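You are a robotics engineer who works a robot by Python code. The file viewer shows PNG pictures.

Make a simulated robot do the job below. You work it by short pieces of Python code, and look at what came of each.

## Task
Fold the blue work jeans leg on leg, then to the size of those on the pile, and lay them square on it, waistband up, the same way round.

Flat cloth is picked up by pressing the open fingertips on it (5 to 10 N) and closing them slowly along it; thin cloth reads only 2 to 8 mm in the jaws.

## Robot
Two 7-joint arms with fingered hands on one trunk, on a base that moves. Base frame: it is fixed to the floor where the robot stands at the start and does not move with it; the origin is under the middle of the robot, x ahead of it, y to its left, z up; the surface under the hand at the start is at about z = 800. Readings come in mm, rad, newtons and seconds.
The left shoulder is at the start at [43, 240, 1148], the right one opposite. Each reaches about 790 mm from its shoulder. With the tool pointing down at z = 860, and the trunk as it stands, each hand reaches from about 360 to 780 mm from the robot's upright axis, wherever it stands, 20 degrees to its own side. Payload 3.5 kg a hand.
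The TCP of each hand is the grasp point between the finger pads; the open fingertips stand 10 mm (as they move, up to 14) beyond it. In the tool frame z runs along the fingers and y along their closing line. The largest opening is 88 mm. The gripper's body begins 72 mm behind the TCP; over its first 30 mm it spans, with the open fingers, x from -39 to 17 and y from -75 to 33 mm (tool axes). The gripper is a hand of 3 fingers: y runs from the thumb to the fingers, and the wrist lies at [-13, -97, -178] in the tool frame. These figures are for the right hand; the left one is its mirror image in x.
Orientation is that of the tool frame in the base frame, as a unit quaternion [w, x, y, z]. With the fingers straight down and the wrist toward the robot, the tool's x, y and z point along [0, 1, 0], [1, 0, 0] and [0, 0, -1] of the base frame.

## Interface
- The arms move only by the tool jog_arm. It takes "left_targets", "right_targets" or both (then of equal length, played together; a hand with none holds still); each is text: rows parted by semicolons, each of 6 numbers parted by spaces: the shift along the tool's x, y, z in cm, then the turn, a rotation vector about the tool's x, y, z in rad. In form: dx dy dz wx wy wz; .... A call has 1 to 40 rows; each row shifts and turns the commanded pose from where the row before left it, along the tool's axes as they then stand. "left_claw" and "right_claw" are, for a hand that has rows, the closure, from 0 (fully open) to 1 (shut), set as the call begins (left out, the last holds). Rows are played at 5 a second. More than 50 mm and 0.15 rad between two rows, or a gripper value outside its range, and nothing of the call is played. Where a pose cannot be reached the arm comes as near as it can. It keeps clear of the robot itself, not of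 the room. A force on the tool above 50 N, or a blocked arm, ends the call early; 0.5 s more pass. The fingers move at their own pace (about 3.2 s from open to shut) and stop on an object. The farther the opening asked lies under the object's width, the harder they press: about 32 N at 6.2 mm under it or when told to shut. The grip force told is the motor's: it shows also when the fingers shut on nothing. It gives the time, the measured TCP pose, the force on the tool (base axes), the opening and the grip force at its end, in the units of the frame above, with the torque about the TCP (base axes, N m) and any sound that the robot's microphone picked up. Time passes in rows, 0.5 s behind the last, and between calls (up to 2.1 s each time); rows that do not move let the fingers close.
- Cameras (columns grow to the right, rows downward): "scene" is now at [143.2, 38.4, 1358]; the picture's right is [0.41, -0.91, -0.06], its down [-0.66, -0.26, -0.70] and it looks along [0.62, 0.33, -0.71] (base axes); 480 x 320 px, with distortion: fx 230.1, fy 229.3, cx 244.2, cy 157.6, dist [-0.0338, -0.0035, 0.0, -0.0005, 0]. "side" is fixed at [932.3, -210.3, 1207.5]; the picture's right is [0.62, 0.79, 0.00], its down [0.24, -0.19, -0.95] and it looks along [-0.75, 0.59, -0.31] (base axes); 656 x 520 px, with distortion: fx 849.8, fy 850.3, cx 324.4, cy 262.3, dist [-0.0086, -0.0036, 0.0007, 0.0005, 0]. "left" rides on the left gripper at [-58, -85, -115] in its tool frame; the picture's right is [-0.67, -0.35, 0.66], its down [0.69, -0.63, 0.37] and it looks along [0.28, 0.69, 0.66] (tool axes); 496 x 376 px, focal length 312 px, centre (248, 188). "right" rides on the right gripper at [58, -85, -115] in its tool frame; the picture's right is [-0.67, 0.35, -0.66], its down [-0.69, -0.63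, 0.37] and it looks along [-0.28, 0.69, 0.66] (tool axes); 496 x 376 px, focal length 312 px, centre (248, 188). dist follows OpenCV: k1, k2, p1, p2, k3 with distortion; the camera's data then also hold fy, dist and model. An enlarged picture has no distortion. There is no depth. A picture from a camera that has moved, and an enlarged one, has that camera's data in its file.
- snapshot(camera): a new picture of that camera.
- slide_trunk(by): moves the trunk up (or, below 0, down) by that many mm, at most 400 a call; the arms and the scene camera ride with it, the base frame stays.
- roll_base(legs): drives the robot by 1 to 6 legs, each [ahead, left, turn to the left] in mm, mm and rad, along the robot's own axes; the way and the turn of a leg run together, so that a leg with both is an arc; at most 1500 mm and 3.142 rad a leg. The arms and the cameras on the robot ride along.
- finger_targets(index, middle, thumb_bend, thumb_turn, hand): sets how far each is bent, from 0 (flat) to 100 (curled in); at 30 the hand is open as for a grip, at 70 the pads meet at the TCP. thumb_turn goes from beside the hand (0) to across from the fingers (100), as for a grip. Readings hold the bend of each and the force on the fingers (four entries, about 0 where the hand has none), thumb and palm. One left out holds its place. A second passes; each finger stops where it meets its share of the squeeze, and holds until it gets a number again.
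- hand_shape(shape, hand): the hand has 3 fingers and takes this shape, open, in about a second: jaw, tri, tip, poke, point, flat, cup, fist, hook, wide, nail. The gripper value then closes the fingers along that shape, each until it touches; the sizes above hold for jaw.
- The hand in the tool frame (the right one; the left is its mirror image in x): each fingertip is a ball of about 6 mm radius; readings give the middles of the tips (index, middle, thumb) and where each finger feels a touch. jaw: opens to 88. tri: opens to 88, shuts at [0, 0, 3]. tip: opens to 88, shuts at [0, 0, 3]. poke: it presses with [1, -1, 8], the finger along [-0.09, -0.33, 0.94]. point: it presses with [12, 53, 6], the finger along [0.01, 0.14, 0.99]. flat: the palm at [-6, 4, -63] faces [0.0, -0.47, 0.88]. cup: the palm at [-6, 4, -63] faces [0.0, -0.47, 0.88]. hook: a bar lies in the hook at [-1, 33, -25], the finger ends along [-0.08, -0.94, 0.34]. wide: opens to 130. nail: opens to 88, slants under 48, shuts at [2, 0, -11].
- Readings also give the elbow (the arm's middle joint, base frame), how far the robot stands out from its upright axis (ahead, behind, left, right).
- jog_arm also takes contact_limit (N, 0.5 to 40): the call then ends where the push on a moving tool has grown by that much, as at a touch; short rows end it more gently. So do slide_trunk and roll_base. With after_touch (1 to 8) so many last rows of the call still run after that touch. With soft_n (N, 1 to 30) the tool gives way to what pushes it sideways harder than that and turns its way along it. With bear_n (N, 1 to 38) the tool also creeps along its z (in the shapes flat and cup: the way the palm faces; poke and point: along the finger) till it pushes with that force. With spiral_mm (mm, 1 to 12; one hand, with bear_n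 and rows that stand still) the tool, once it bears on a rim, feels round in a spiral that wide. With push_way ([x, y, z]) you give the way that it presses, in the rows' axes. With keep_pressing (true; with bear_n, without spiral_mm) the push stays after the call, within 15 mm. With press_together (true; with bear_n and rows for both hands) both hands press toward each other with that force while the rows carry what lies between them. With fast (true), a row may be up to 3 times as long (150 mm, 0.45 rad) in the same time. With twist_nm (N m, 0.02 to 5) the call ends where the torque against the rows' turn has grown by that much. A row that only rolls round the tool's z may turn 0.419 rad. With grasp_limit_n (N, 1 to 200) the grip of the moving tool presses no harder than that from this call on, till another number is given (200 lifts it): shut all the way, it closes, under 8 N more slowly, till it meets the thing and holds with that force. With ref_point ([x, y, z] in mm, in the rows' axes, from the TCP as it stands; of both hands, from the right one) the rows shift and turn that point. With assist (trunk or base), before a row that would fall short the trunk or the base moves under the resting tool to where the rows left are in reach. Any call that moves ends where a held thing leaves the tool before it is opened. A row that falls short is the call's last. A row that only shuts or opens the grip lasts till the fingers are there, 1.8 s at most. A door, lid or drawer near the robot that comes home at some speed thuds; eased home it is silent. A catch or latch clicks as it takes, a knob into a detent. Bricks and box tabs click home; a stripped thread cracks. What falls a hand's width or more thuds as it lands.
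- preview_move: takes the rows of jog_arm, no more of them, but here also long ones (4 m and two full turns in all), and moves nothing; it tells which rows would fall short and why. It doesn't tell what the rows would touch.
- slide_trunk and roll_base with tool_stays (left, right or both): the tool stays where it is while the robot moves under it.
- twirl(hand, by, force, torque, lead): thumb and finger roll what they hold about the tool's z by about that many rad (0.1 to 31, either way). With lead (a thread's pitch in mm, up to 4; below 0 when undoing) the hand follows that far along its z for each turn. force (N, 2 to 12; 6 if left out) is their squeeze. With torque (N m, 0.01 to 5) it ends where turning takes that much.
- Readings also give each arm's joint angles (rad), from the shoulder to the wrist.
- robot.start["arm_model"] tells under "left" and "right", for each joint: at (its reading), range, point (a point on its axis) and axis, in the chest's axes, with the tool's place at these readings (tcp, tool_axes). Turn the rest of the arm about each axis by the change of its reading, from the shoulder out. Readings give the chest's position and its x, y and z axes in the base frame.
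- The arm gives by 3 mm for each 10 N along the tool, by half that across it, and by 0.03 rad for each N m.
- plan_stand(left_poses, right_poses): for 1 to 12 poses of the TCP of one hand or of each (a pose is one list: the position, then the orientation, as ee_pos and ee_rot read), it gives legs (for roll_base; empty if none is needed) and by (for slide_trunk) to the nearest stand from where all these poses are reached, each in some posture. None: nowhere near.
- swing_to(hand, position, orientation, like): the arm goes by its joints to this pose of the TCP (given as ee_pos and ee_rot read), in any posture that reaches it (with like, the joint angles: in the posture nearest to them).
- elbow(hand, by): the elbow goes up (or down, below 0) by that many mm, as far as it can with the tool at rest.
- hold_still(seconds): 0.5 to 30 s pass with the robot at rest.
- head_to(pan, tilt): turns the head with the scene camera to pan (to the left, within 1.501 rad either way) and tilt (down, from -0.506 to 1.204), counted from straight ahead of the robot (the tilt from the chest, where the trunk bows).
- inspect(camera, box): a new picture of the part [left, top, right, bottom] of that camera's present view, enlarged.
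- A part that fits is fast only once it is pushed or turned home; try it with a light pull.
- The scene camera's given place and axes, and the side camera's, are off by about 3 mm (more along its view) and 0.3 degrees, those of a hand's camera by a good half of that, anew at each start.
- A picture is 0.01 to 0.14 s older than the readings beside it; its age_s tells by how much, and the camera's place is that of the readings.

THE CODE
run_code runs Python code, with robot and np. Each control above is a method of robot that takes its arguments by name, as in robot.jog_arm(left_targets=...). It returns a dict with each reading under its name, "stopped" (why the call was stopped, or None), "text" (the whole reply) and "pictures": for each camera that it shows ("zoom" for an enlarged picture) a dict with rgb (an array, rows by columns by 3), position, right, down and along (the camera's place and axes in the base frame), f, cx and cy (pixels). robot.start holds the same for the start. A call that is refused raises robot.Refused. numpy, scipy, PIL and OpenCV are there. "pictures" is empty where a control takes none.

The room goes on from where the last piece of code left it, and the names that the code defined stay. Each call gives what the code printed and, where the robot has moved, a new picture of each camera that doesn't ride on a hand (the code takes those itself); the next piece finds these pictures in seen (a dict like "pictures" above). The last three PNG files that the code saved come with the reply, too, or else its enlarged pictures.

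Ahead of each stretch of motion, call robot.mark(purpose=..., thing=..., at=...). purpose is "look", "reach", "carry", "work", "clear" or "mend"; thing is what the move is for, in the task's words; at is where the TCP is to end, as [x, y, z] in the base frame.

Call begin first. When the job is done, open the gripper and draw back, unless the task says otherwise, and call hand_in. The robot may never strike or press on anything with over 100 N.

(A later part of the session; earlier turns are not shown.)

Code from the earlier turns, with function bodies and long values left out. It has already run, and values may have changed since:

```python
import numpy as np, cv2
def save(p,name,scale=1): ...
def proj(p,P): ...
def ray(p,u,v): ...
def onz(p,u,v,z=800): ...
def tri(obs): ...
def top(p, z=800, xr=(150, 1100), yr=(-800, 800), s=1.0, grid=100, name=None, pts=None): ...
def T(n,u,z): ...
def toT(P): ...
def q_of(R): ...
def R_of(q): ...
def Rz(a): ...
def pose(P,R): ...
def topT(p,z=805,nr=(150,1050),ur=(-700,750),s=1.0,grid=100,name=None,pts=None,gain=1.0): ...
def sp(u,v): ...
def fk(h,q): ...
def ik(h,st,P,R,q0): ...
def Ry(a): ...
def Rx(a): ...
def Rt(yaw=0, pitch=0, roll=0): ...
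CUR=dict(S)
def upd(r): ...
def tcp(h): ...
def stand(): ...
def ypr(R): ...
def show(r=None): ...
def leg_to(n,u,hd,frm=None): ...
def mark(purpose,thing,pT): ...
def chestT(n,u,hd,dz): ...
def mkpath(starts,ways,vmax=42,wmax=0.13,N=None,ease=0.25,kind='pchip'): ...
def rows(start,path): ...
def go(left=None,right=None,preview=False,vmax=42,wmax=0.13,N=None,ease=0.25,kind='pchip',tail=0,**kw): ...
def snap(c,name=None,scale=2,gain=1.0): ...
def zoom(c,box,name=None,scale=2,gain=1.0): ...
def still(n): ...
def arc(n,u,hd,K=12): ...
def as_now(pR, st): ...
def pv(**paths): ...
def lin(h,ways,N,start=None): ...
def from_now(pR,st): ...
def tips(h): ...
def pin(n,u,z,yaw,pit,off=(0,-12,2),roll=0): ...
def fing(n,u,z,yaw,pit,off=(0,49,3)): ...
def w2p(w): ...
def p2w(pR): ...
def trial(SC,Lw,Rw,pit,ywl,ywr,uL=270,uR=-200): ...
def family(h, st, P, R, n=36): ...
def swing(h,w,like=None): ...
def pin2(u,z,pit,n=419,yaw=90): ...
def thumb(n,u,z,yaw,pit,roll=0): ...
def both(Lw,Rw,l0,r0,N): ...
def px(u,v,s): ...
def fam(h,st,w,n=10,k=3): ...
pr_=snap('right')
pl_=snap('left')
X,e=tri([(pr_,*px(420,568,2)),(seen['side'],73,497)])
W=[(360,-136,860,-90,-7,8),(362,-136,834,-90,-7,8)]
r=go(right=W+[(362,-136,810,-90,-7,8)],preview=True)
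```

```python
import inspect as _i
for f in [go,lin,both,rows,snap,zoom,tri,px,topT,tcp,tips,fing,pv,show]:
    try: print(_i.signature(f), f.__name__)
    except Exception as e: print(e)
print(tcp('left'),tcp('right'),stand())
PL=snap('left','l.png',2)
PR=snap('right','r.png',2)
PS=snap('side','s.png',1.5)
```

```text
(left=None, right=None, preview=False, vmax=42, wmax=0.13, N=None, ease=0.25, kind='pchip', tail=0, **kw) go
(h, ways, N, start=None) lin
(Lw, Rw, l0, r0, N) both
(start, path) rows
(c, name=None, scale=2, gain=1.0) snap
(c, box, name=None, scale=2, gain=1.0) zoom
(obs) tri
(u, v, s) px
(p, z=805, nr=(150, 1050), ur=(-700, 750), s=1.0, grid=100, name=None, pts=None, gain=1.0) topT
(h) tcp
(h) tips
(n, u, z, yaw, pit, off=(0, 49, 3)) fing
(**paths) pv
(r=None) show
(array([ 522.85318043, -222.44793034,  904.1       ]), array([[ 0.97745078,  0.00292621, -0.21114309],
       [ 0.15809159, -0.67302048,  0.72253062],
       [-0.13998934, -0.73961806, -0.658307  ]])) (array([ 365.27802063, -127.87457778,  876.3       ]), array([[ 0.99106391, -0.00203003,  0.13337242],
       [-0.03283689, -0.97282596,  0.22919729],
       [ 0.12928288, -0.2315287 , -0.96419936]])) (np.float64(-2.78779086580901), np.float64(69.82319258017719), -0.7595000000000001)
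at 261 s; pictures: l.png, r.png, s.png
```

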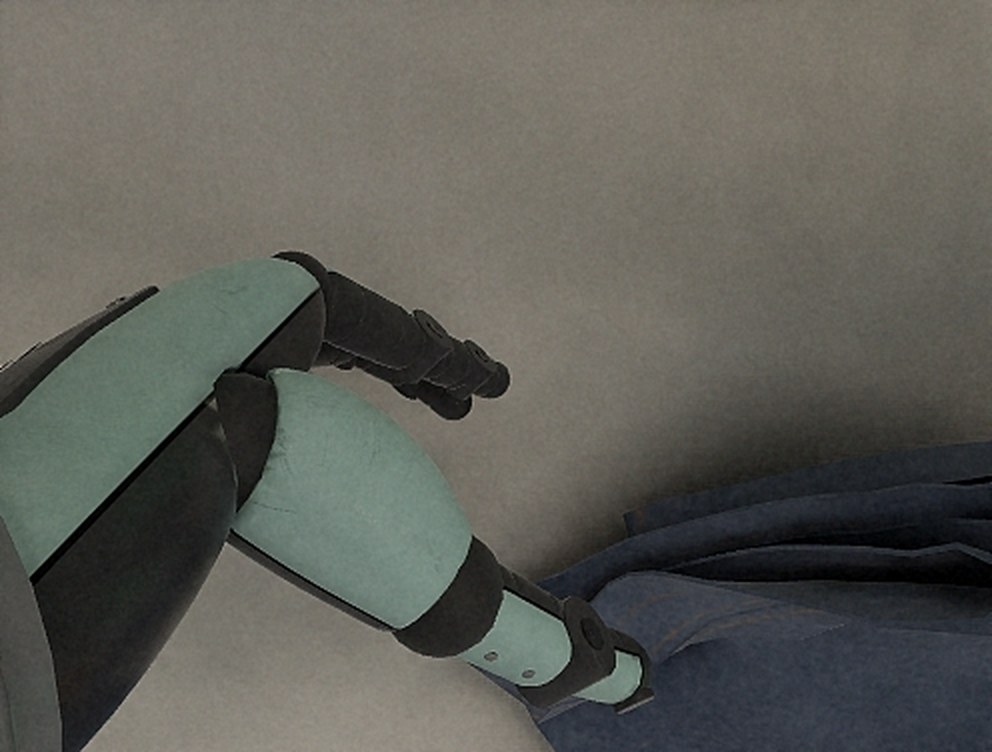

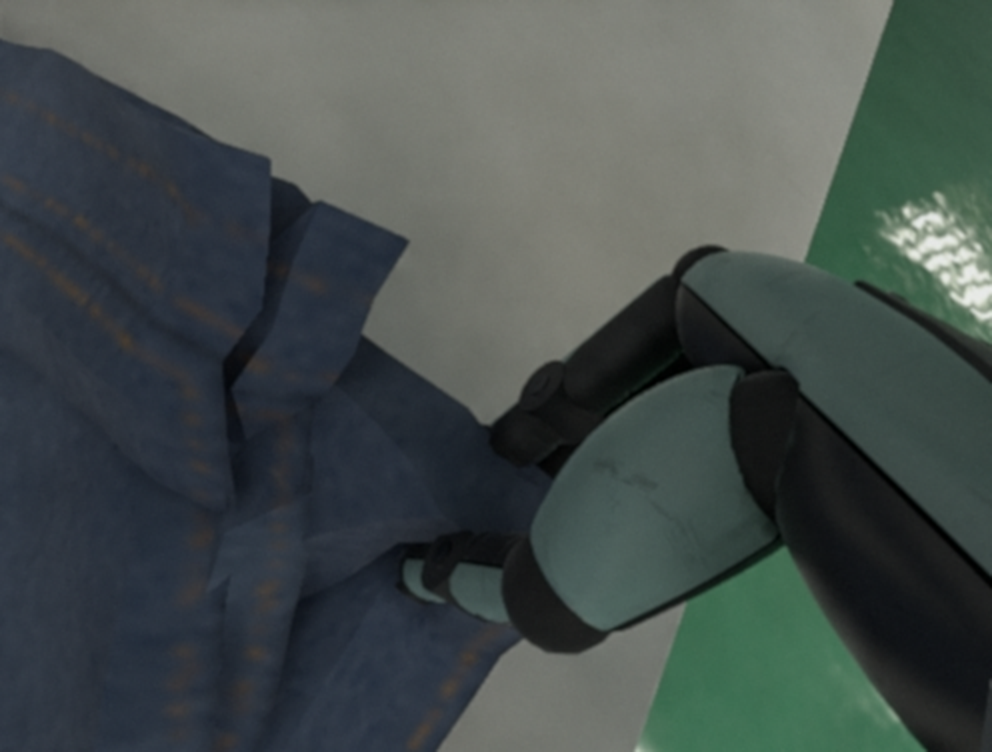

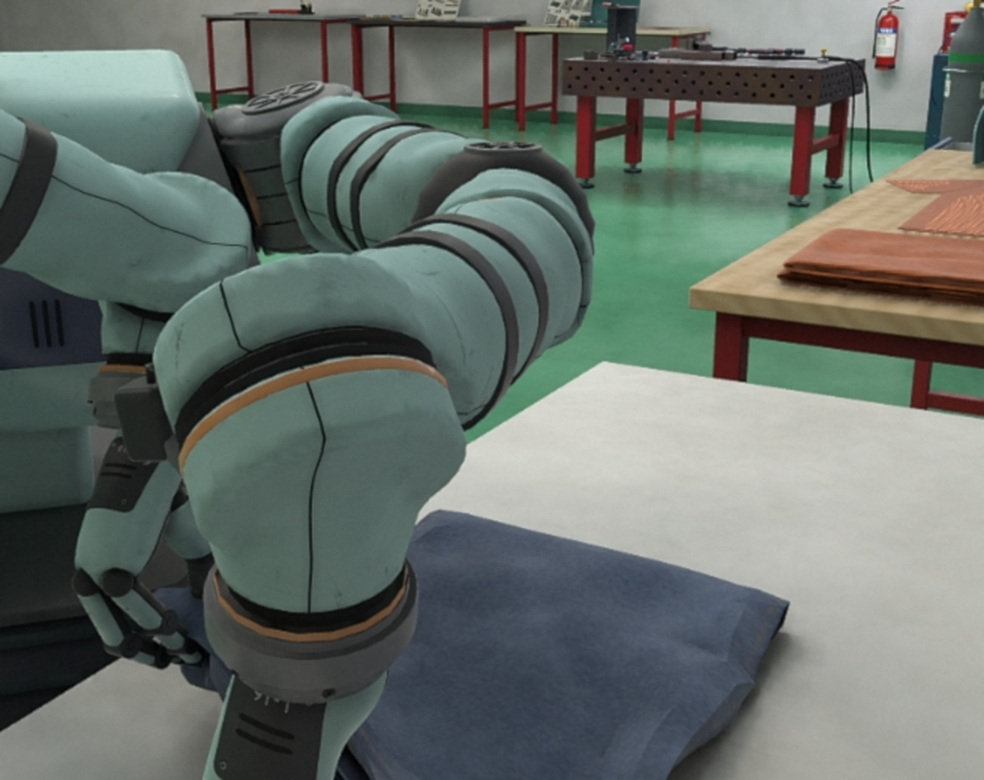

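```python
def ray(p,u,v):
    d=np.array(p['right'])*(u-p['cx'])/p['f']+np.array(p['down'])*(v-p['cy'])/p['f']+np.array(p['along'])
    o=toT(np.array(p['position'])); d=toT(np.array(p['position'])+d)-o
    return o,d/np.linalg.norm(d)
def onu(p,u,v,U):
    o,d=ray(p,u,v); t=(U-o[1])/d[1]; return o+t*d
def onzz(p,u,v,Z):
    o,d=ray(p,u,v); t=(Z-o[2])/d[2]; return o+t*d
print('cam L',toT(np.array(PL['position'])),'cam R',toT(np.array(PR['position'])))
for nm,(u,v) in dict(kneecorner=(624,515),k2=(750,480),k3=(870,455),k4=(990,443),w1a=(660,535),w1b=(800,497),w1c=(990,485),w2=(640,572),w2b=(800,580),w2c=(990,590),sh1=(640,470),sh2=(800,410),sh3=(990,380)).items():
    a,b=px(u,v,2)
    print(nm,[np.round(onu(PL,a,b,U)) for U in (-170,-160,-150)], 'z800',np.round(onzz(PL,a,b,800)))
ZL=zoom('left',[250,190,496,376],'zl.png',1.5,2.2)
ZS=snap('scene','sc.png',2)
```

```text
cam L [ 491.55469178 -258.76327983 1050.7       ] cam R [ 407.06096259  -74.59525946 1014.        ]
kneecorner [array([ 520., -170.,  805.]), array([ 523., -160.,  777.]), array([ 526., -150.,  749.])] z800 [ 520. -168.  800.]
k2 [array([ 475., -170.,  844.]), array([ 473., -160.,  821.]), array([ 471., -150.,  797.])] z800 [ 471. -151.  800.]
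k3 [array([ 447., -170.,  874.]), array([ 442., -160.,  854.]), array([ 437., -150.,  835.])] z800 [ 428. -133.  800.]
k4 [array([ 431., -170.,  901.]), array([ 424., -160.,  884.]), array([ 417., -150.,  867.])] z800 [ 390. -111.  800.]
w1a [array([ 510., -170.,  841.]), array([ 512., -160.,  817.]), array([ 514., -150.,  793.])] z800 [ 513. -153.  800.]
w1b [array([ 469., -170.,  872.]), array([ 466., -160.,  852.]), array([ 464., -150.,  832.])] z800 [ 459. -134.  800.]
w1c [array([ 441., -170.,  914.]), array([ 435., -160.,  898.]), array([ 429., -150.,  883.])] z800 [399. -96. 800.]
w2 [array([ 521., -170.,  856.]), array([ 524., -160.,  834.]), array([ 527., -150.,  812.])] z800 [ 529. -145.  800.]
w2b [array([ 484., -170.,  906.]), array([ 483., -160.,  890.]), array([ 483., -150.,  873.])] z800 [ 479. -105.  800.]
w2c [array([ 460., -170.,  939.]), array([ 457., -160.,  926.]), array([ 453., -150.,  914.])] z800 [422. -60. 800.]
sh1 [array([ 505., -170.,  768.]), array([ 507., -160.,  737.]), array([ 509., -150.,  705.])] z800 [ 504. -180.  800.]
sh2 [array([ 443., -170.,  818.]), array([ 438., -160.,  791.]), array([ 432., -150.,  765.])] z800 [ 440. -163.  800.]
sh3 [array([ 412., -170.,  876.]), array([ 403., -160.,  856.]), array([ 394., -150.,  837.])] z800 [ 377. -131.  800.]
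at 261 s; pictures: zl.png, sc.png
```

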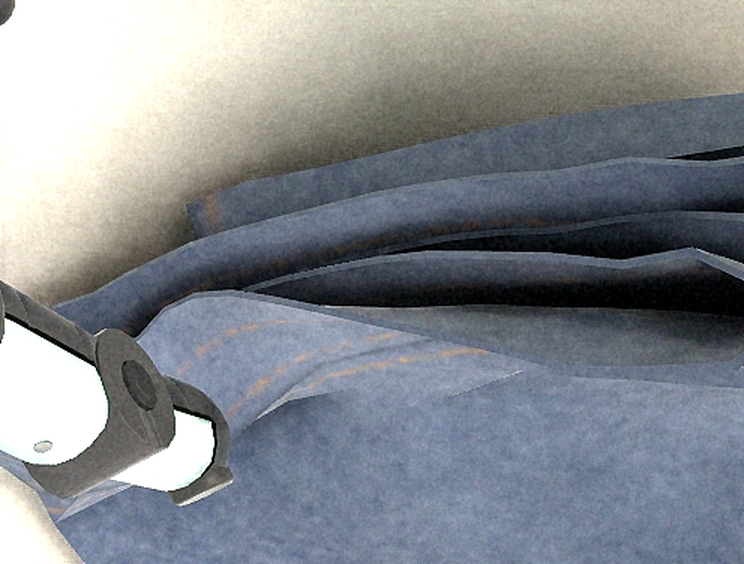

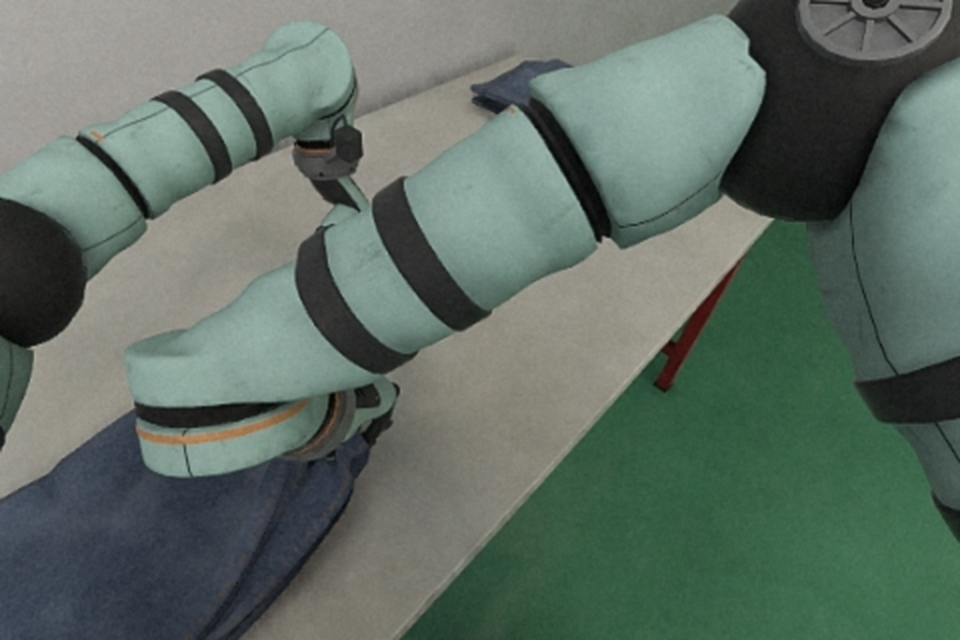

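```python
def edge_x(pa,ptsa,pb,ptsb,s=2):
    # for each point of a, nearest crossing with polyline b
    B=[]
    for (p,q) in zip(ptsb[:-1],ptsb[1:]):
        for t in np.linspace(0,1,60): B.append(np.array(p)*(1-t)+np.array(q)*t)
    out=[]
    for a in ptsa:
        o,d=ray(pa,*px(a[0],a[1],s)); best=None
        for b in B:
            o2,d2=ray(pb,*px(b[0],b[1],s))
            A=np.array([d,-d2]).T; t=np.linalg.lstsq(A,o2-o,rcond=None)[0]
            P=o+t[0]*d; Q=o2+t[1]*d2; e=np.linalg.norm(P-Q)
            if best is None or e<best[0]: best=(e,(P+Q)/2,b)
        out.append(best); print(a,'err %.1f'%best[0],np.round(best[1]),np.round(best[2]))
    return out
Redge=[(0,40),(50,50),(150,105),(225,143),(270,158)]
print('top layer'); edge_x(PR,Redge,PL,[(600,600),(625,572),(660,572),(750,590),(850,620),(992,635)])
print('layer 3'); edge_x(PR,Redge,PL,[(660,572),(760,547),(830,548),(900,553),(957,543),(992,562)])
print('layer 1'); edge_x(PR,Redge,PL,[(540,582),(625,540),(720,510),(800,497),(920,484),(992,485)])
print('knee'); edge_x(PR,[(362,335),(420,375),(490,425)],PL,[(624,515),(750,480),(870,455),(990,443),(1200,440),(1500,450)])
for U in (-150,-160,-170,-180):
    print(U,[np.round(onu(PR,*px(a,b,2),U)) for a,b in [(0,40),(150,105),(270,158),(320,203),(408,240),(362,335),(490,425)]])
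ZR=zoom('right',[0,0,300,228],'zr.png',1.5,1.8)
```

```text
top layer
(0, 40) err 0.0 [ 531. -164.  839.] [618. 580.]
(50, 50) err 0.0 [ 512. -162.  856.] [677. 575.]
(150, 105) err 0.1 [ 463. -139.  905.] [951. 631.]
(225, 143) err 9.6 [ 453. -139.  909.] [992. 635.]
(270, 158) err 17.3 [ 450. -141.  910.] [992. 635.]
layer 3
(0, 40) err 8.2 [ 520. -160.  849.] [660. 572.]
(50, 50) err 0.1 [ 514. -164.  853.] [667. 570.]
(150, 105) err 0.0 [ 480. -159.  871.] [785. 547.]
(225, 143) err 0.0 [ 455. -152.  892.] [919. 550.]
(270, 158) err 3.1 [ 445. -148.  903.] [992. 562.]
layer 1
(0, 40) err 0.2 [ 541. -172.  825.] [580. 562.]
(50, 50) err 0.0 [ 526. -174.  835.] [613. 546.]
(150, 105) err 0.0 [ 491. -171.  851.] [714. 512.]
(225, 143) err 0.1 [ 464. -166.  869.] [816. 495.]
(270, 158) err 0.1 [ 451. -164.  880.] [881. 488.]
knee
(362, 335) err 0.2 [ 408. -146.  874.] [1047.  442.]
(420, 375) err 0.0 [ 393. -139.  889.] [1168.  440.]
(490, 425) err 0.0 [ 377. -132.  906.] [1332.  444.]
-150 [array([ 512., -150.,  867.]), array([ 472., -150.,  887.]), array([ 444., -150.,  901.]), array([ 432., -150.,  900.]), array([ 413., -150.,  910.]), array([ 408., -150.,  866.]), array([ 368., -150.,  871.])]
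-160 [array([ 525., -160.,  847.]), array([ 481., -160.,  870.]), array([ 449., -160.,  886.]), array([ 435., -160.,  885.]), array([ 414., -160.,  897.]), array([ 408., -160.,  846.]), array([ 363., -160.,  853.])]
-170 [array([ 539., -170.,  828.]), array([ 490., -170.,  853.]), array([ 454., -170.,  871.]), array([ 438., -170.,  870.]), array([ 415., -170.,  883.]), array([ 409., -170.,  826.]), array([ 357., -170.,  834.])]
-180 [array([ 553., -180.,  808.]), array([ 498., -180.,  836.]), array([ 459., -180.,  856.]), array([ 441., -180.,  855.]), array([ 415., -180.,  869.]), array([ 409., -180.,  806.]), array([ 352., -180.,  815.])]
at 261 s; pictures: zr.png
```

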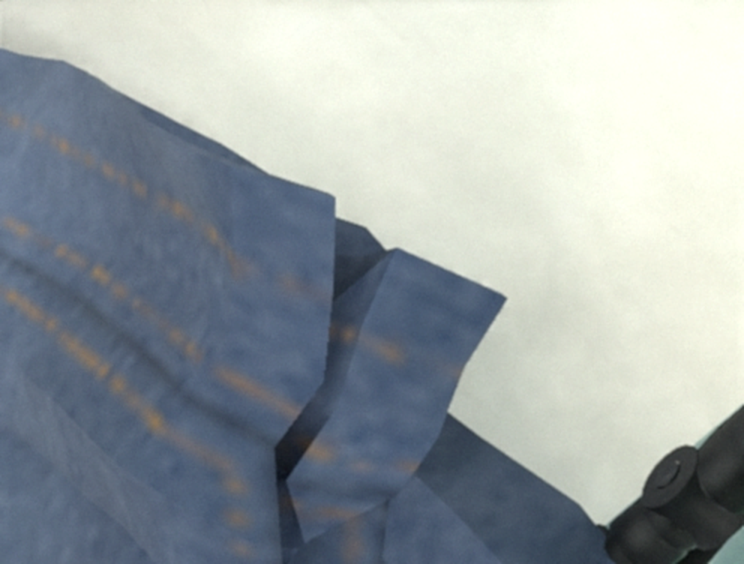

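```python
def wtip(n,u,z,yaw,pit,roll,off=(0,49,3)):
    R=w2p((0,0,0,yaw,pit,roll))[1]
    p=np.array([n,u,z])-R@np.array(off,float)
    return (p[0],p[1],p[2],yaw,pit,roll)
print(w2p((523,-222,904,-90,-48,-12)), tips('left'))
off=(2,49,3)
Lw=[wtip(490,-210,828,-90,-53,-12,off),wtip(478,-186,810,-90,-55,-12,off),wtip(480,-160,810,-90,-55,-12,off),wtip(490,-140,820,-90,-53,-12,off),wtip(500,-134,832,-90,-50,-12,off)]
for w in Lw:
    P,R=w2p(w); print(np.round(w),'thumb',np.round(P+R@np.array([0,-50,1])))
r=go(left=Lw,preview=True,vmax=16); print(r['text'])
```

```text
(array([ 523., -222.,  904.]), array([[ 9.78147601e-01,  1.48576841e-16, -2.07911691e-01],
       [ 1.54508497e-01, -6.69130606e-01,  7.26905328e-01],
       [-1.39120076e-01, -7.43144825e-01, -6.54508497e-01]])) [array([ 516.60568117, -247.7172858 ,  871.22967253]), array([ 531.20020015, -248.10819369,  868.39820527]), array([ 523.01666192, -190.10450709,  936.05256243])]
[ 489. -183.  869.  -90.  -53.  -12.] thumb [ 488. -152.  908.]
[ 477. -161.  852.  -90.  -55.  -12.] thumb [ 476. -131.  892.]
[ 479. -135.  852.  -90.  -55.  -12.] thumb [ 478. -105.  892.]
[ 489. -113.  861.  -90.  -53.  -12.] thumb [488. -82. 900.]
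[ 499. -105.  872.  -90.  -50.  -12.] thumb [498. -72. 909.]
rows 13
every row is in reach
left fingertips at the last pose, as now bent (base frame): [[504.0, 71.0, 839.0], [517.0, 76.0, 836.0], [488.0, 123.0, 906.0]]
every row is in reach
left fingertips at the last pose, as now bent (base frame): [[504.0, 71.0, 839.0], [517.0, 76.0, 836.0], [488.0, 123.0, 906.0]]
at 261 s; pictures: scene, side
```

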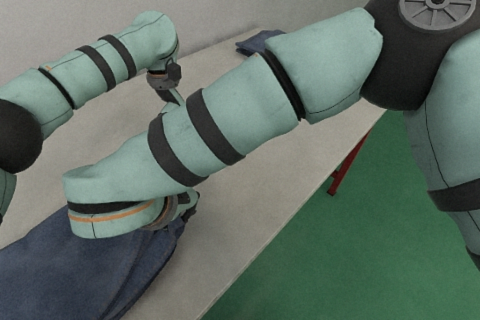

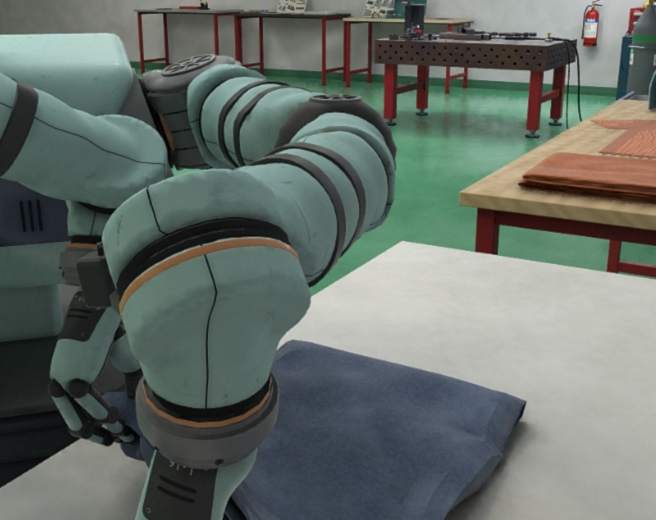

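```python
mark('reach','blue work jeans',Lw[-1][:3])
r=go(left=Lw[:2],vmax=18,left_claw=0.0); show(r)
print(tips('left'))
PL=snap('left','l.png',2,1.6)
PR=snap('right','r.png',2,1.4)
```

```text
rows 6
stopped: None  t 263.5
   ["left joints allow a turn about the tool's z of: [0.524, -1.396]"]
stand -3 70 -43.5 chest z 1073.1
left [ 475.7 -161.4  853.4] ypr [-89.9 -55.2 -11.8] F [-1.1  2.1  0.1] w 82.1 gf 0.0 ff [0.1, 0.1, 0.0, 0.0, 0.0, 0.0] elb [ 509.   40. 1069.] q [ 1.64  0.76 -1.35  1.3   2.52 -2.17  0.98]
right [ 365.1 -128.   875.7] ypr [-90.1 -13.3   7.7] F [ 0.9  0.6 -2.6] w 0.0 gf 25.6 ff [0.0, 0.0, 0.0, 0.0, 0.0, 0.0] elb [ 174. -280. 1200.] q [ 2.26  0.24 -1.7   1.74 -2.    1.67 -0.86]
stopped: None  t 263.5
   ["left joints allow a turn about the tool's z of: [0.524, -1.396]"]
stand -3 70 -43.5 chest z 1073.1
left [ 475.7 -161.4  853.4] ypr [-89.9 -55.2 -11.8] F [-1.1  2.1  0.1] w 82.1 gf 0.0 ff [0.1, 0.1, 0.0, 0.0, 0.0, 0.0] elb [ 509.   40. 1069.] q [ 1.64  0.76 -1.35  1.3   2.52 -2.17  0.98]
right [ 365.1 -128.   875.7] ypr [-90.1 -13.3   7.7] F [ 0.9  0.6 -2.6] w 0.0 gf 25.6 ff [0.0, 0.0, 0.0, 0.0, 0.0, 0.0] elb [ 174. -280. 1200.] q [ 2.26  0.24 -1.7   1.74 -2.    1.67 -0.86]
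[array([ 469.82324133, -186.04502295,  815.32751876]), array([ 484.21253957, -185.99171154,  810.0810672 ]), array([ 475.4508368 , -132.02258245,  893.48265993])]
at 264 s; pictures: scene, side, l.png, r.png
```

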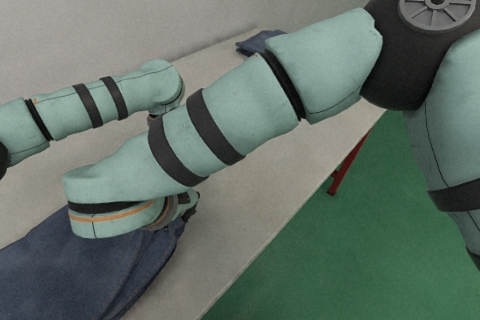

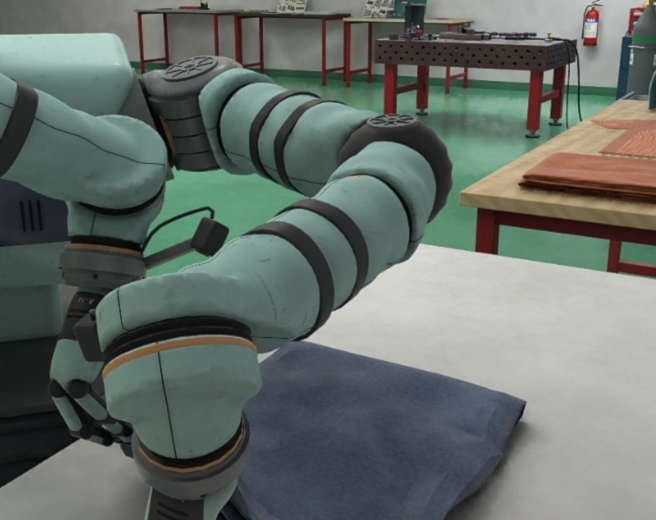

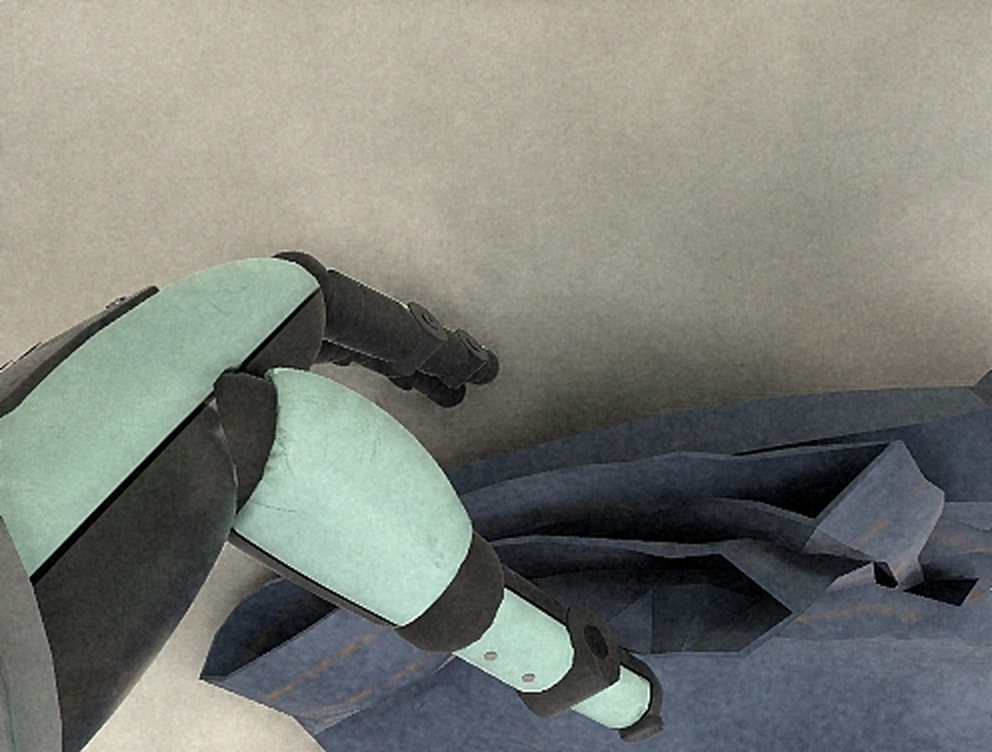

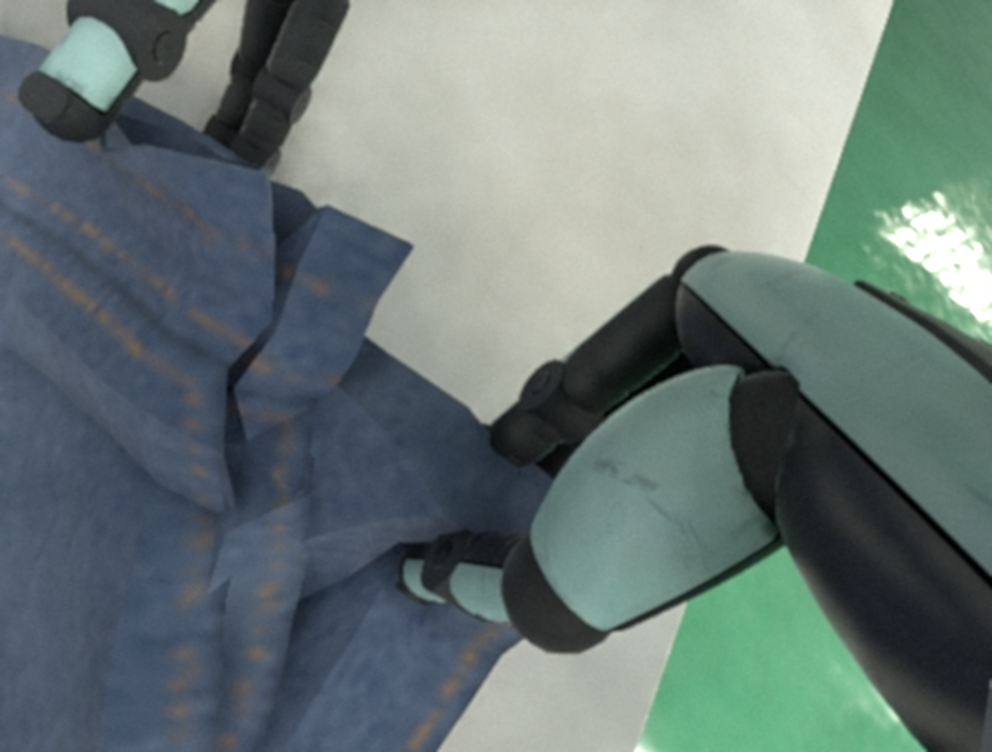

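```python
ZL=zoom('left',[220,230,420,376],'zl.png',1.5,2.0)
ZR=zoom('right',[0,0,180,136],'zr.png',1.5,1.8)
print(tri([(PL,*px(895,440,2)),(PR,*px(412,245,2))]))
print(tri([(PL,*px(724,553,2)),(PR,*px(270,175,2))]))
print(tri([(PL,*px(745,652,2)),(PR,*px(270,175,2))]))
print(tri([(PL,*px(797,617,2)),(PR,*px(270,175,2))]))
print('knee'); edge_x(PR,[(366,338),(420,375),(490,425)],PL,[(450,467),(600,427),(760,397),(880,387),(975,387)])
```

```text
Traceback (most recent call last):
  File "code81", line 3, in <module>
    print(tri([(PL,*px(895,440,2)),(PR,*px(412,245,2))]))
          ~~~^^^^^^^^^^^^^^^^^^^^^^^^^^^^^^^^^^^^^^^^^^^
  File "code2", line 24, in tri
    d=ray(p,u,v); M=np.eye(3)-np.outer(d,d); A+=M; b+=M@p['position']
                    ~~~~~~~~~^~~~~~~~~~~~~~
ValueError: operands could not be broadcast together with shapes (3,3) (6,6)
at 264 s; pictures: zl.png, zr.png
```

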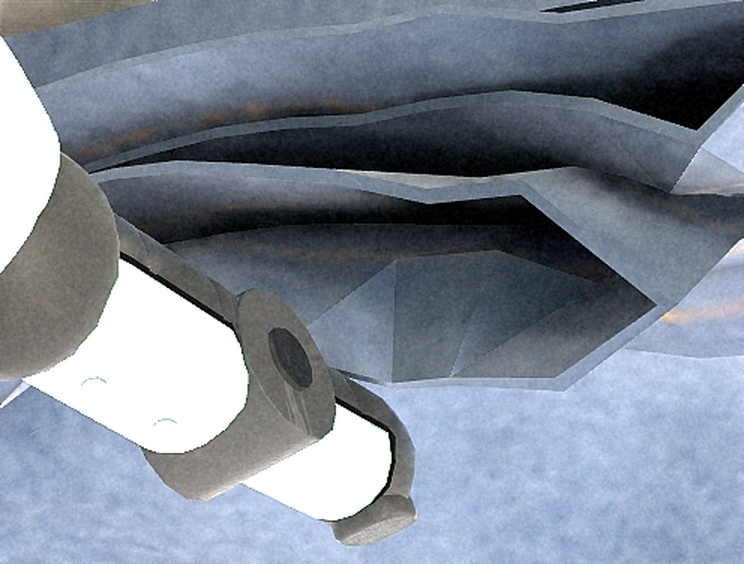

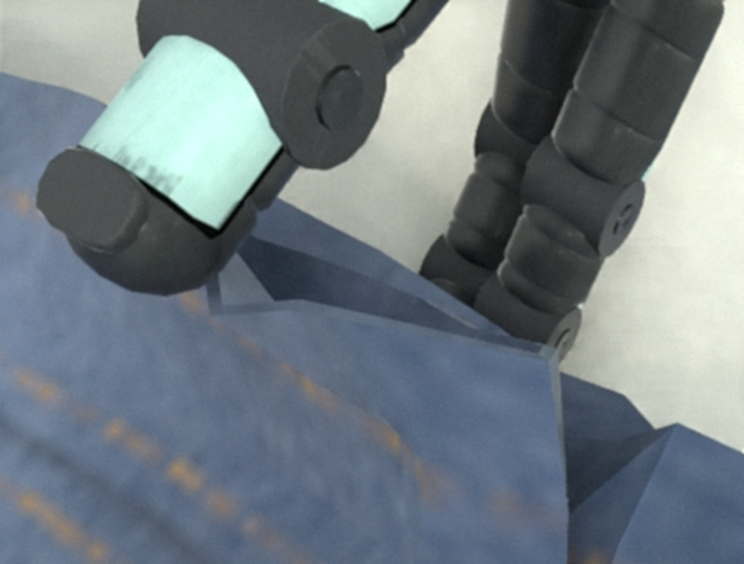

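```python
import cv2
def rayT(p,u,v):
    d=ray(p,u,v); o=toT(np.array(p['position'])); return o, toT(np.array(p['position'])+d)-o
def ray(p,u,v):
    x=(u-p['cx'])/p['f']; y=(v-p['cy'])/p.get('fy',p['f'])
    if p.get('dist') is not None and np.any(p['dist']):
        K=np.array([[p['f'],0,p['cx']],[0,p.get('fy',p['f']),p['cy']],[0,0,1.]])
        x,y=cv2.undistortPoints(np.array([[[u,v]]],float),K,np.array(p['dist'],float))[0,0]
    d=np.array(p['right'])*x+np.array(p['down'])*y+np.array(p['along']); return d/np.linalg.norm(d)
def onu(p,u,v,U):
    o,d=rayT(p,u,v); return o+(U-o[1])/d[1]*d
def onzz(p,u,v,Z):
    o,d=rayT(p,u,v); return o+(Z-o[2])/d[2]*d
def edge_x(pa,ptsa,pb,ptsb,s=2,sb=None):
    sb=sb or s; B=[]
    for (p,q) in zip(ptsb[:-1],ptsb[1:]):
        for t in np.linspace(0,1,60): B.append(np.array(p)*(1-t)+np.array(q)*t)
    for a in ptsa:
        o,d=rayT(pa,*px(a[0],a[1],s)); best=None
        for b in B:
            o2,d2=rayT(pb,*px(b[0],b[1],sb))
            A=np.array([d,-d2]).T; t=np.linalg.lstsq(A,o2-o,rcond=None)[0]
            P=o+t[0]*d; Q=o2+t[1]*d2; e=np.linalg.norm(P-Q)
            if best is None or e<best[0]: best=(e,(P+Q)/2,b)
        print(a,'err %.1f'%best[0],np.round(best[1]),np.round(best[2]))
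print(tri([(PL,*px(895,440,2)),(PR,*px(412,245,2))]))
print(tri([(PL,*px(745,652,2)),(PR,*px(270,175,2))]))
print('knee'); edge_x(PR,[(366,338),(420,375),(490,425)],PL,[(450,467),(600,427),(760,397),(880,387),(975,387)])
Lw2=[wtip(479,-160,810.5,-90,-65,-12,off),wtip(488,-141,816,-90,-65,-12,off),wtip(499,-132,828,-90,-58,-12,off)]
for w in Lw2:
    P,R=w2p(w); print(np.round(w),'thumb',np.round(P+R@np.array([0,-50,1])))
r=go(left=Lw2,preview=True,vmax=10,wmax=0.06); print(r['text'])
```

```text
(array([441.15376028,  17.72913209, 903.07982557]), [array([ 4.4, -3.8]), array([-3.7, -1.7])])
(array([467.03951624,  41.30223645, 907.58881723]), [array([ 14.1, -15.8]), array([-15.2, -12.9])])
knee
(366, 338) err 0.1 [ 407. -147.  871.] [852. 389.]
(420, 375) err 0.9 [ 393. -142.  884.] [975. 387.]
(490, 425) err 20.4 [ 382. -140.  884.] [975. 387.]
[ 478. -142.  856.  -90.  -65.  -12.] thumb [ 477. -120.  901.]
[ 487. -123.  862.  -90.  -65.  -12.] thumb [ 486. -101.  907.]
[ 498. -109.  871.  -90.  -58.  -12.] thumb [497. -82. 913.]
rows 9
every row is in reach
left fingertips at the last pose, as now bent (base frame): [[505.0, 69.0, 831.0], [517.0, 75.0, 826.0], [490.0, 117.0, 913.0]]
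every row is in reach
left fingertips at the last pose, as now bent (base frame): [[505.0, 69.0, 831.0], [517.0, 75.0, 826.0], [490.0, 117.0, 913.0]]
at 264 s; pictures: scene, side
```

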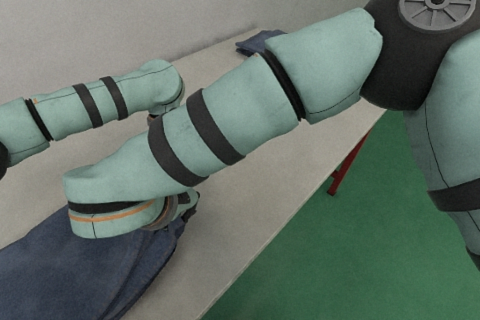

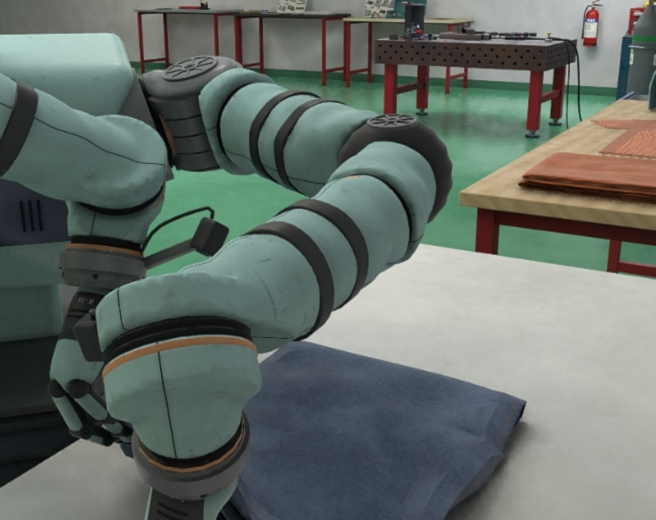

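```python
r=go(left=Lw2,vmax=10,wmax=0.06)
print(tips('left'))
PL=snap('left','l.png',2,1.6)
PR=snap('right','r.png',2,1.4)
```

```text
rows 9
stopped: None  t 265.9
   ["left joints allow a turn about the tool's z of: [0.349, -1.745]"]
stand -3 70 -43.5 chest z 1073.1
left [ 497.4 -109.4  871.3] ypr [-90.1 -58.1 -11.8] F [-2.7  1.9 -0.5] w 82.8 gf 0.0 ff [0.0, 0.0, 0.0, 0.0, 0.0, 0.0] elb [ 525.   82. 1087.] q [ 1.65  0.92 -1.39  1.43  2.6  -2.22  0.99]
right [ 364.9 -128.3  875.9] ypr [-90.1 -13.3   7.7] F [ 0.5  0.5 -2.1] w 0.0 gf 25.2 ff [0.1, 0.1, 0.0, 0.0, 0.0, 0.1] elb [ 174. -280. 1200.] q [ 2.26  0.24 -1.7   1.74 -2.    1.67 -0.86]
[array([ 491.68697816, -134.684358  ,  828.85855764]), array([ 505.86128426, -131.78144016,  826.80377921]), array([497.30606492, -82.02970605, 912.80862311])]
at 267 s; pictures: scene, side, l.png, r.png
```

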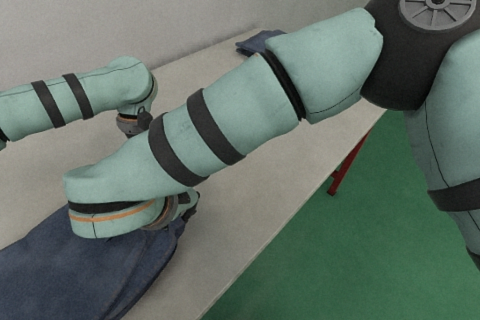

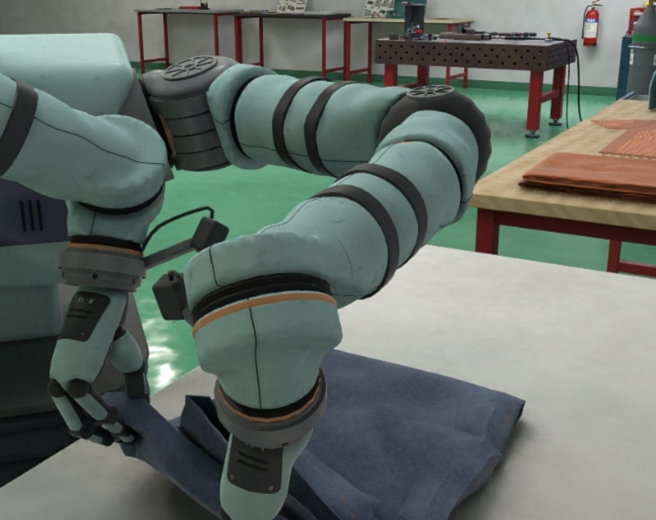

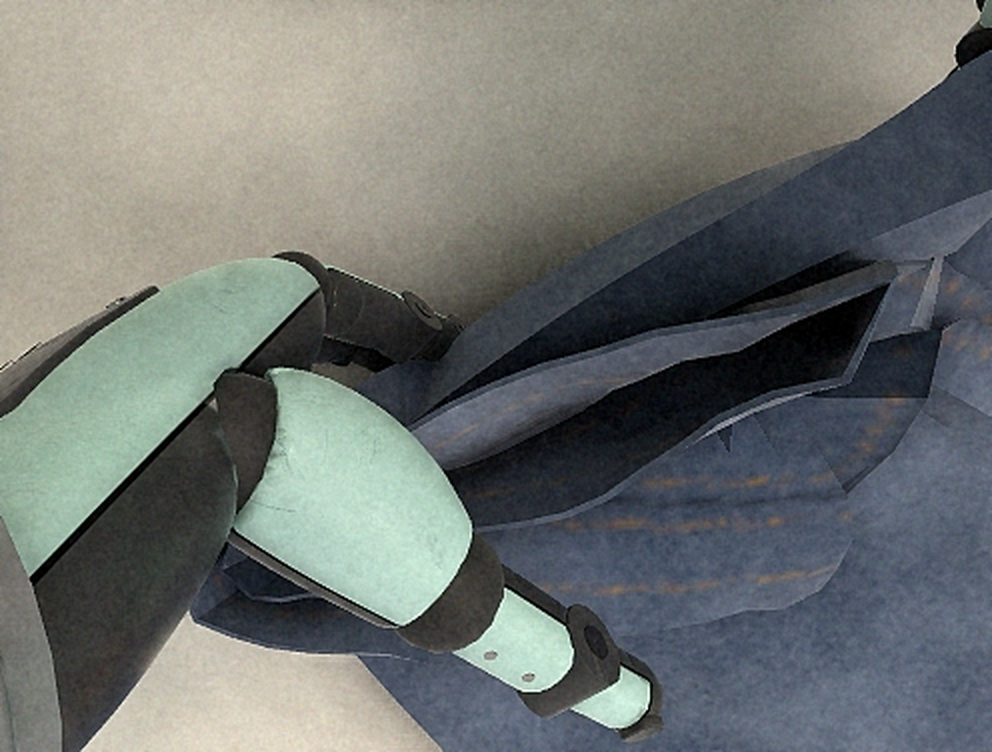

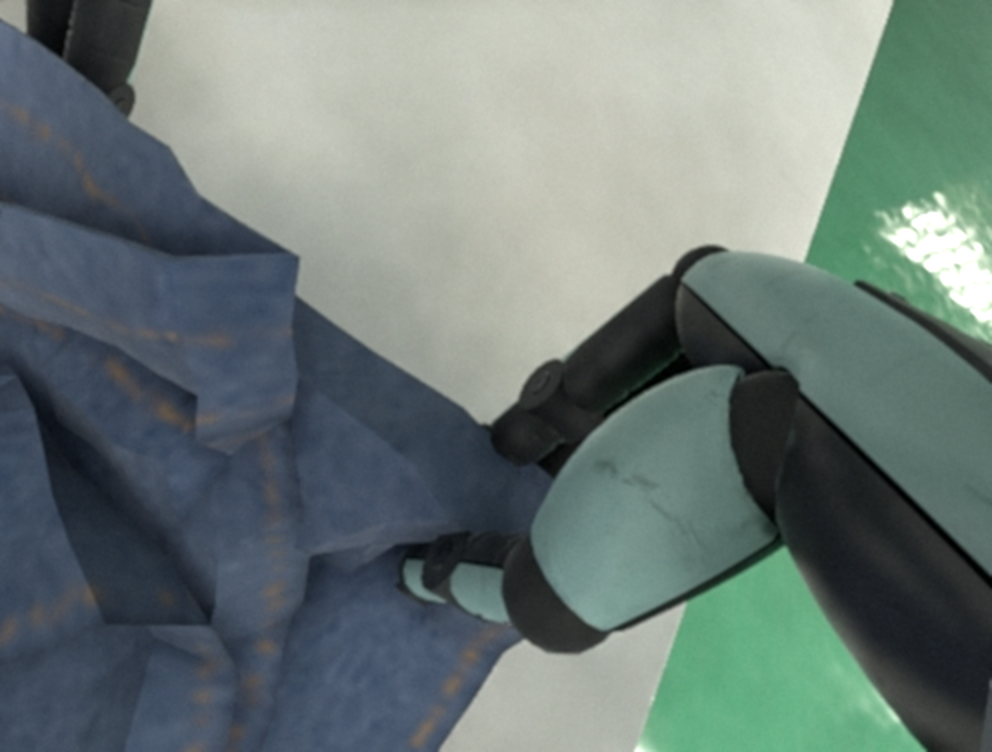

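```python
ZL=zoom('left',[200,120,496,376],'zl.png',2,2.0)
ZR=zoom('right',[0,60,300,376],'zr.png',2,1.8)
ZS=zoom('side',[60,340,460,520],'zs.png',1.6,1.8)
```

```text
at 271 s; pictures: zl.png, zr.png, zs.png
```

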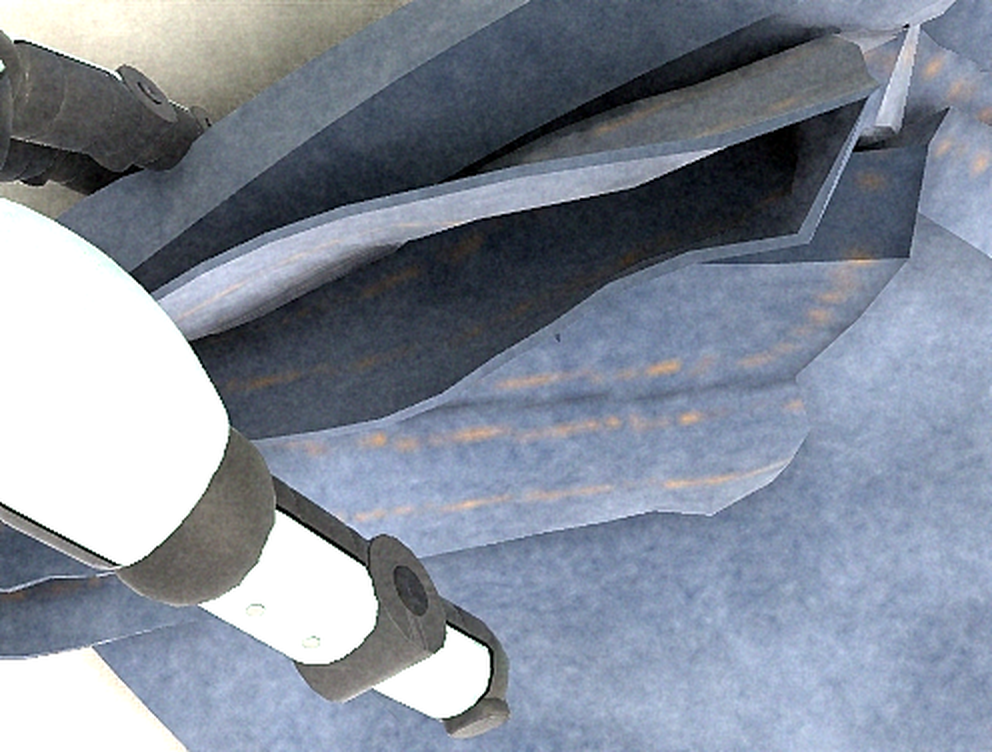

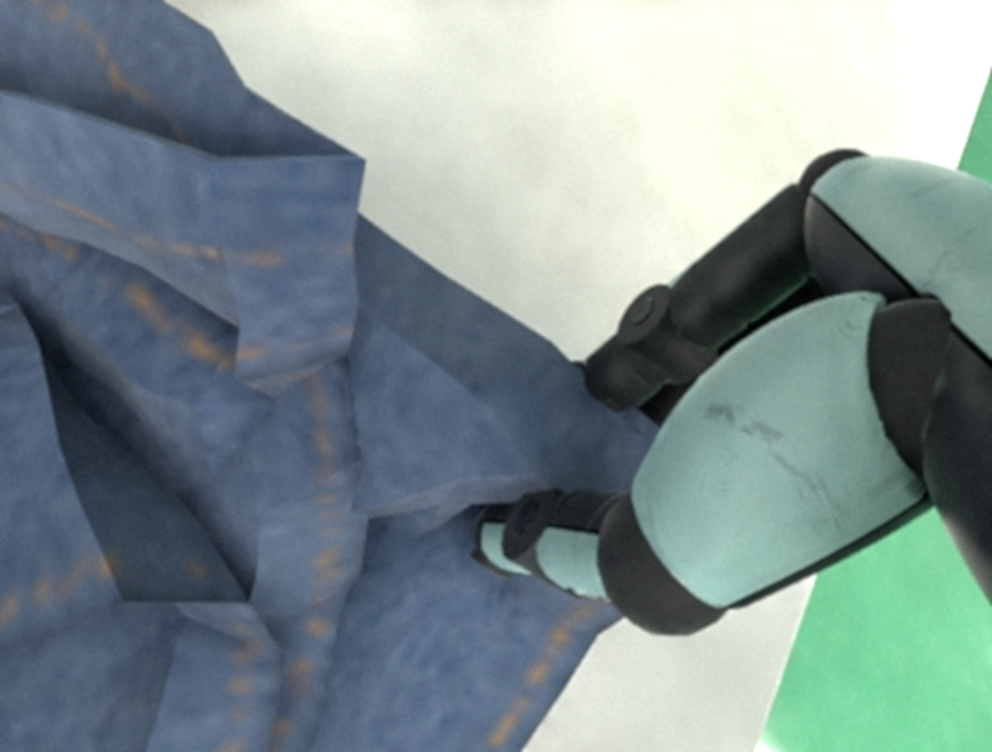

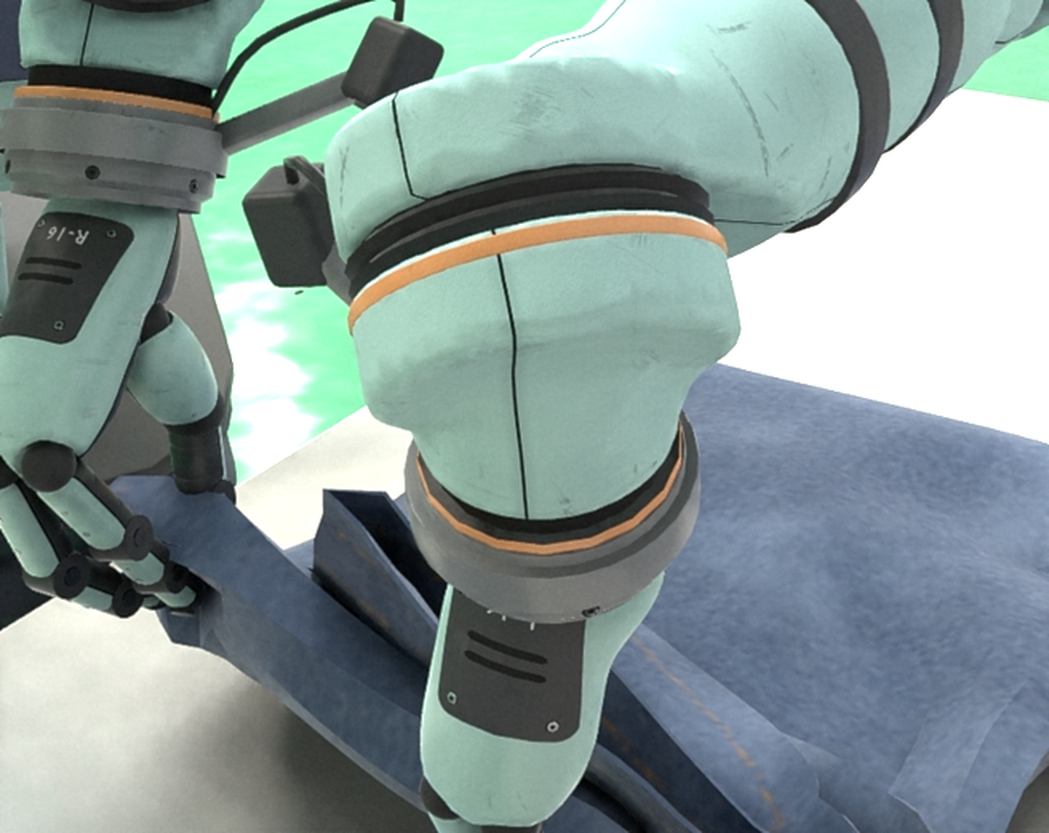

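```python
def triT(obs):
    P,e=tri(obs); return np.round(toT(P)),np.round(np.abs(np.array(e)).max(),1)
print(ZL['rgb'].shape,ZR['rgb'].shape,ZS['rgb'].shape)
for nm,a,b in [('low corner',(868,95),(365,158)),('low2',(805,240),(215,155)),('t1',(910,257),(120,600)),('t2',(948,108),(248,600)),('t3',(797,375),(60,440)),('t4',(810,420),(40,345)),('t4b',(775,480),(40,345)),('t5',(715,515),(15,307))]:
    print(nm,triT([(ZL,*px(*a,2)),(ZR,*px(*b,2))]))
print('low corner S',triT([(ZL,*px(868,95,2)),(ZS,*px(325,490,1.6))]),triT([(ZL,*px(805,240,2)),(ZS,*px(388,492,1.6))]))
print('top edge')
edge_x(ZS,[(640,610),(680,650),(740,700),(805,745),(820,800)],ZL,[(0,660),(190,625),(420,555),(650,512),(715,515),(775,480),(810,420)],s=1.6,sb=2)
for U in (-70,-90,-110):
    print(U,[np.round(onu(ZL,*px(a,b,2),U)) for a,b in [(0,660),(420,555),(715,515),(810,420)]])
print(np.round(toT(np.array(ZL['position']))))
```

```text
(376, 496, 3) (376, 496, 3) (521, 656, 3)
low corner (array([ 425., -124.,  924.]), np.float64(13.8))
low2 (array([ 437., -113.,  921.]), np.float64(8.2))
t1 (array([411., -67., 873.]), np.float64(2.4))
t2 (array([393., -78., 864.]), np.float64(6.6))
t3 (array([435., -78., 891.]), np.float64(25.5))
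t4 (array([441., -84., 907.]), np.float64(26.5))
t4b (array([445., -83., 909.]), np.float64(48.5))
t5 (array([452., -85., 909.]), np.float64(57.5))
low corner S (array([ 428., -128.,  929.]), np.float64(13.5)) (array([ 440., -117.,  927.]), np.float64(6.5))
top edge
(640, 610) err 0.0 [491. -72. 882.] [498. 540.]
(680, 650) err 0.0 [497. -59. 864.] [482. 543.]
(740, 700) err 0.1 [516. -58. 852.] [393. 563.]
(805, 745) err 0.1 [539. -61. 847.] [291. 594.]
(820, 800) err 0.1 [503.  26. 763.] [537. 533.]
-70 [array([624., -70., 813.]), array([505., -70., 871.]), array([462., -70., 900.]), array([443., -70., 895.])]
-90 [array([593., -90., 852.]), array([498., -90., 899.]), array([463., -90., 922.]), array([448., -90., 917.])]
-110 [array([ 561., -110.,  891.]), array([ 490., -110.,  926.]), array([ 464., -110.,  943.]), array([ 452., -110.,  940.])]
[ 467. -171. 1009.]
at 271 s; pictures: none, as the robot has not moved
```

```python
mark('mend','blue work jeans',(490,-215,845))
r=robot.finger_targets(thumb_bend=10,hand='left'); show(r)
P,R=tcp('left'); tp=tips('left'); print([np.round(R.T@(t-P),1) for t in tp]); print(np.round(tp))
PL=snap('left','l.png',2,1.6)
```

```text
stopped: None  t 272.3
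stand -3 70 -43.5 chest z 1073.1
left [ 498.1 -108.9  871.4] ypr [-90.3 -58.1 -12.1] F [-2.8  1.7 -0.7] w 96.2 gf 0.0 ff [0.0, 0.0, 0.0, 0.0, 0.0, 0.1] elb [ 525.   83. 1087.] q [ 1.65  0.92 -1.39  1.43  2.6  -2.22  0.99]
right [ 365.  -128.1  875.9] ypr [-90.1 -13.3   7.7] F [ 0.3  0.5 -1.9] w 0.0 gf 24.5 ff [0.0, 0.0, 0.0, 0.1, 0.0, 0.1] elb [ 174. -280. 1200.] q [ 2.26  0.24 -1.7   1.74 -2.    1.67 -0.86]
[array([-5.7, 49.3,  1.9]), array([ 8.9, 48.6,  2.9]), array([  0.4, -60.7,  -4.7])]
[[ 492. -134.  829.]
 [ 506. -131.  828.]
 [ 500.  -81.  925.]]
at 272 s; pictures: scene, side, l.png
```

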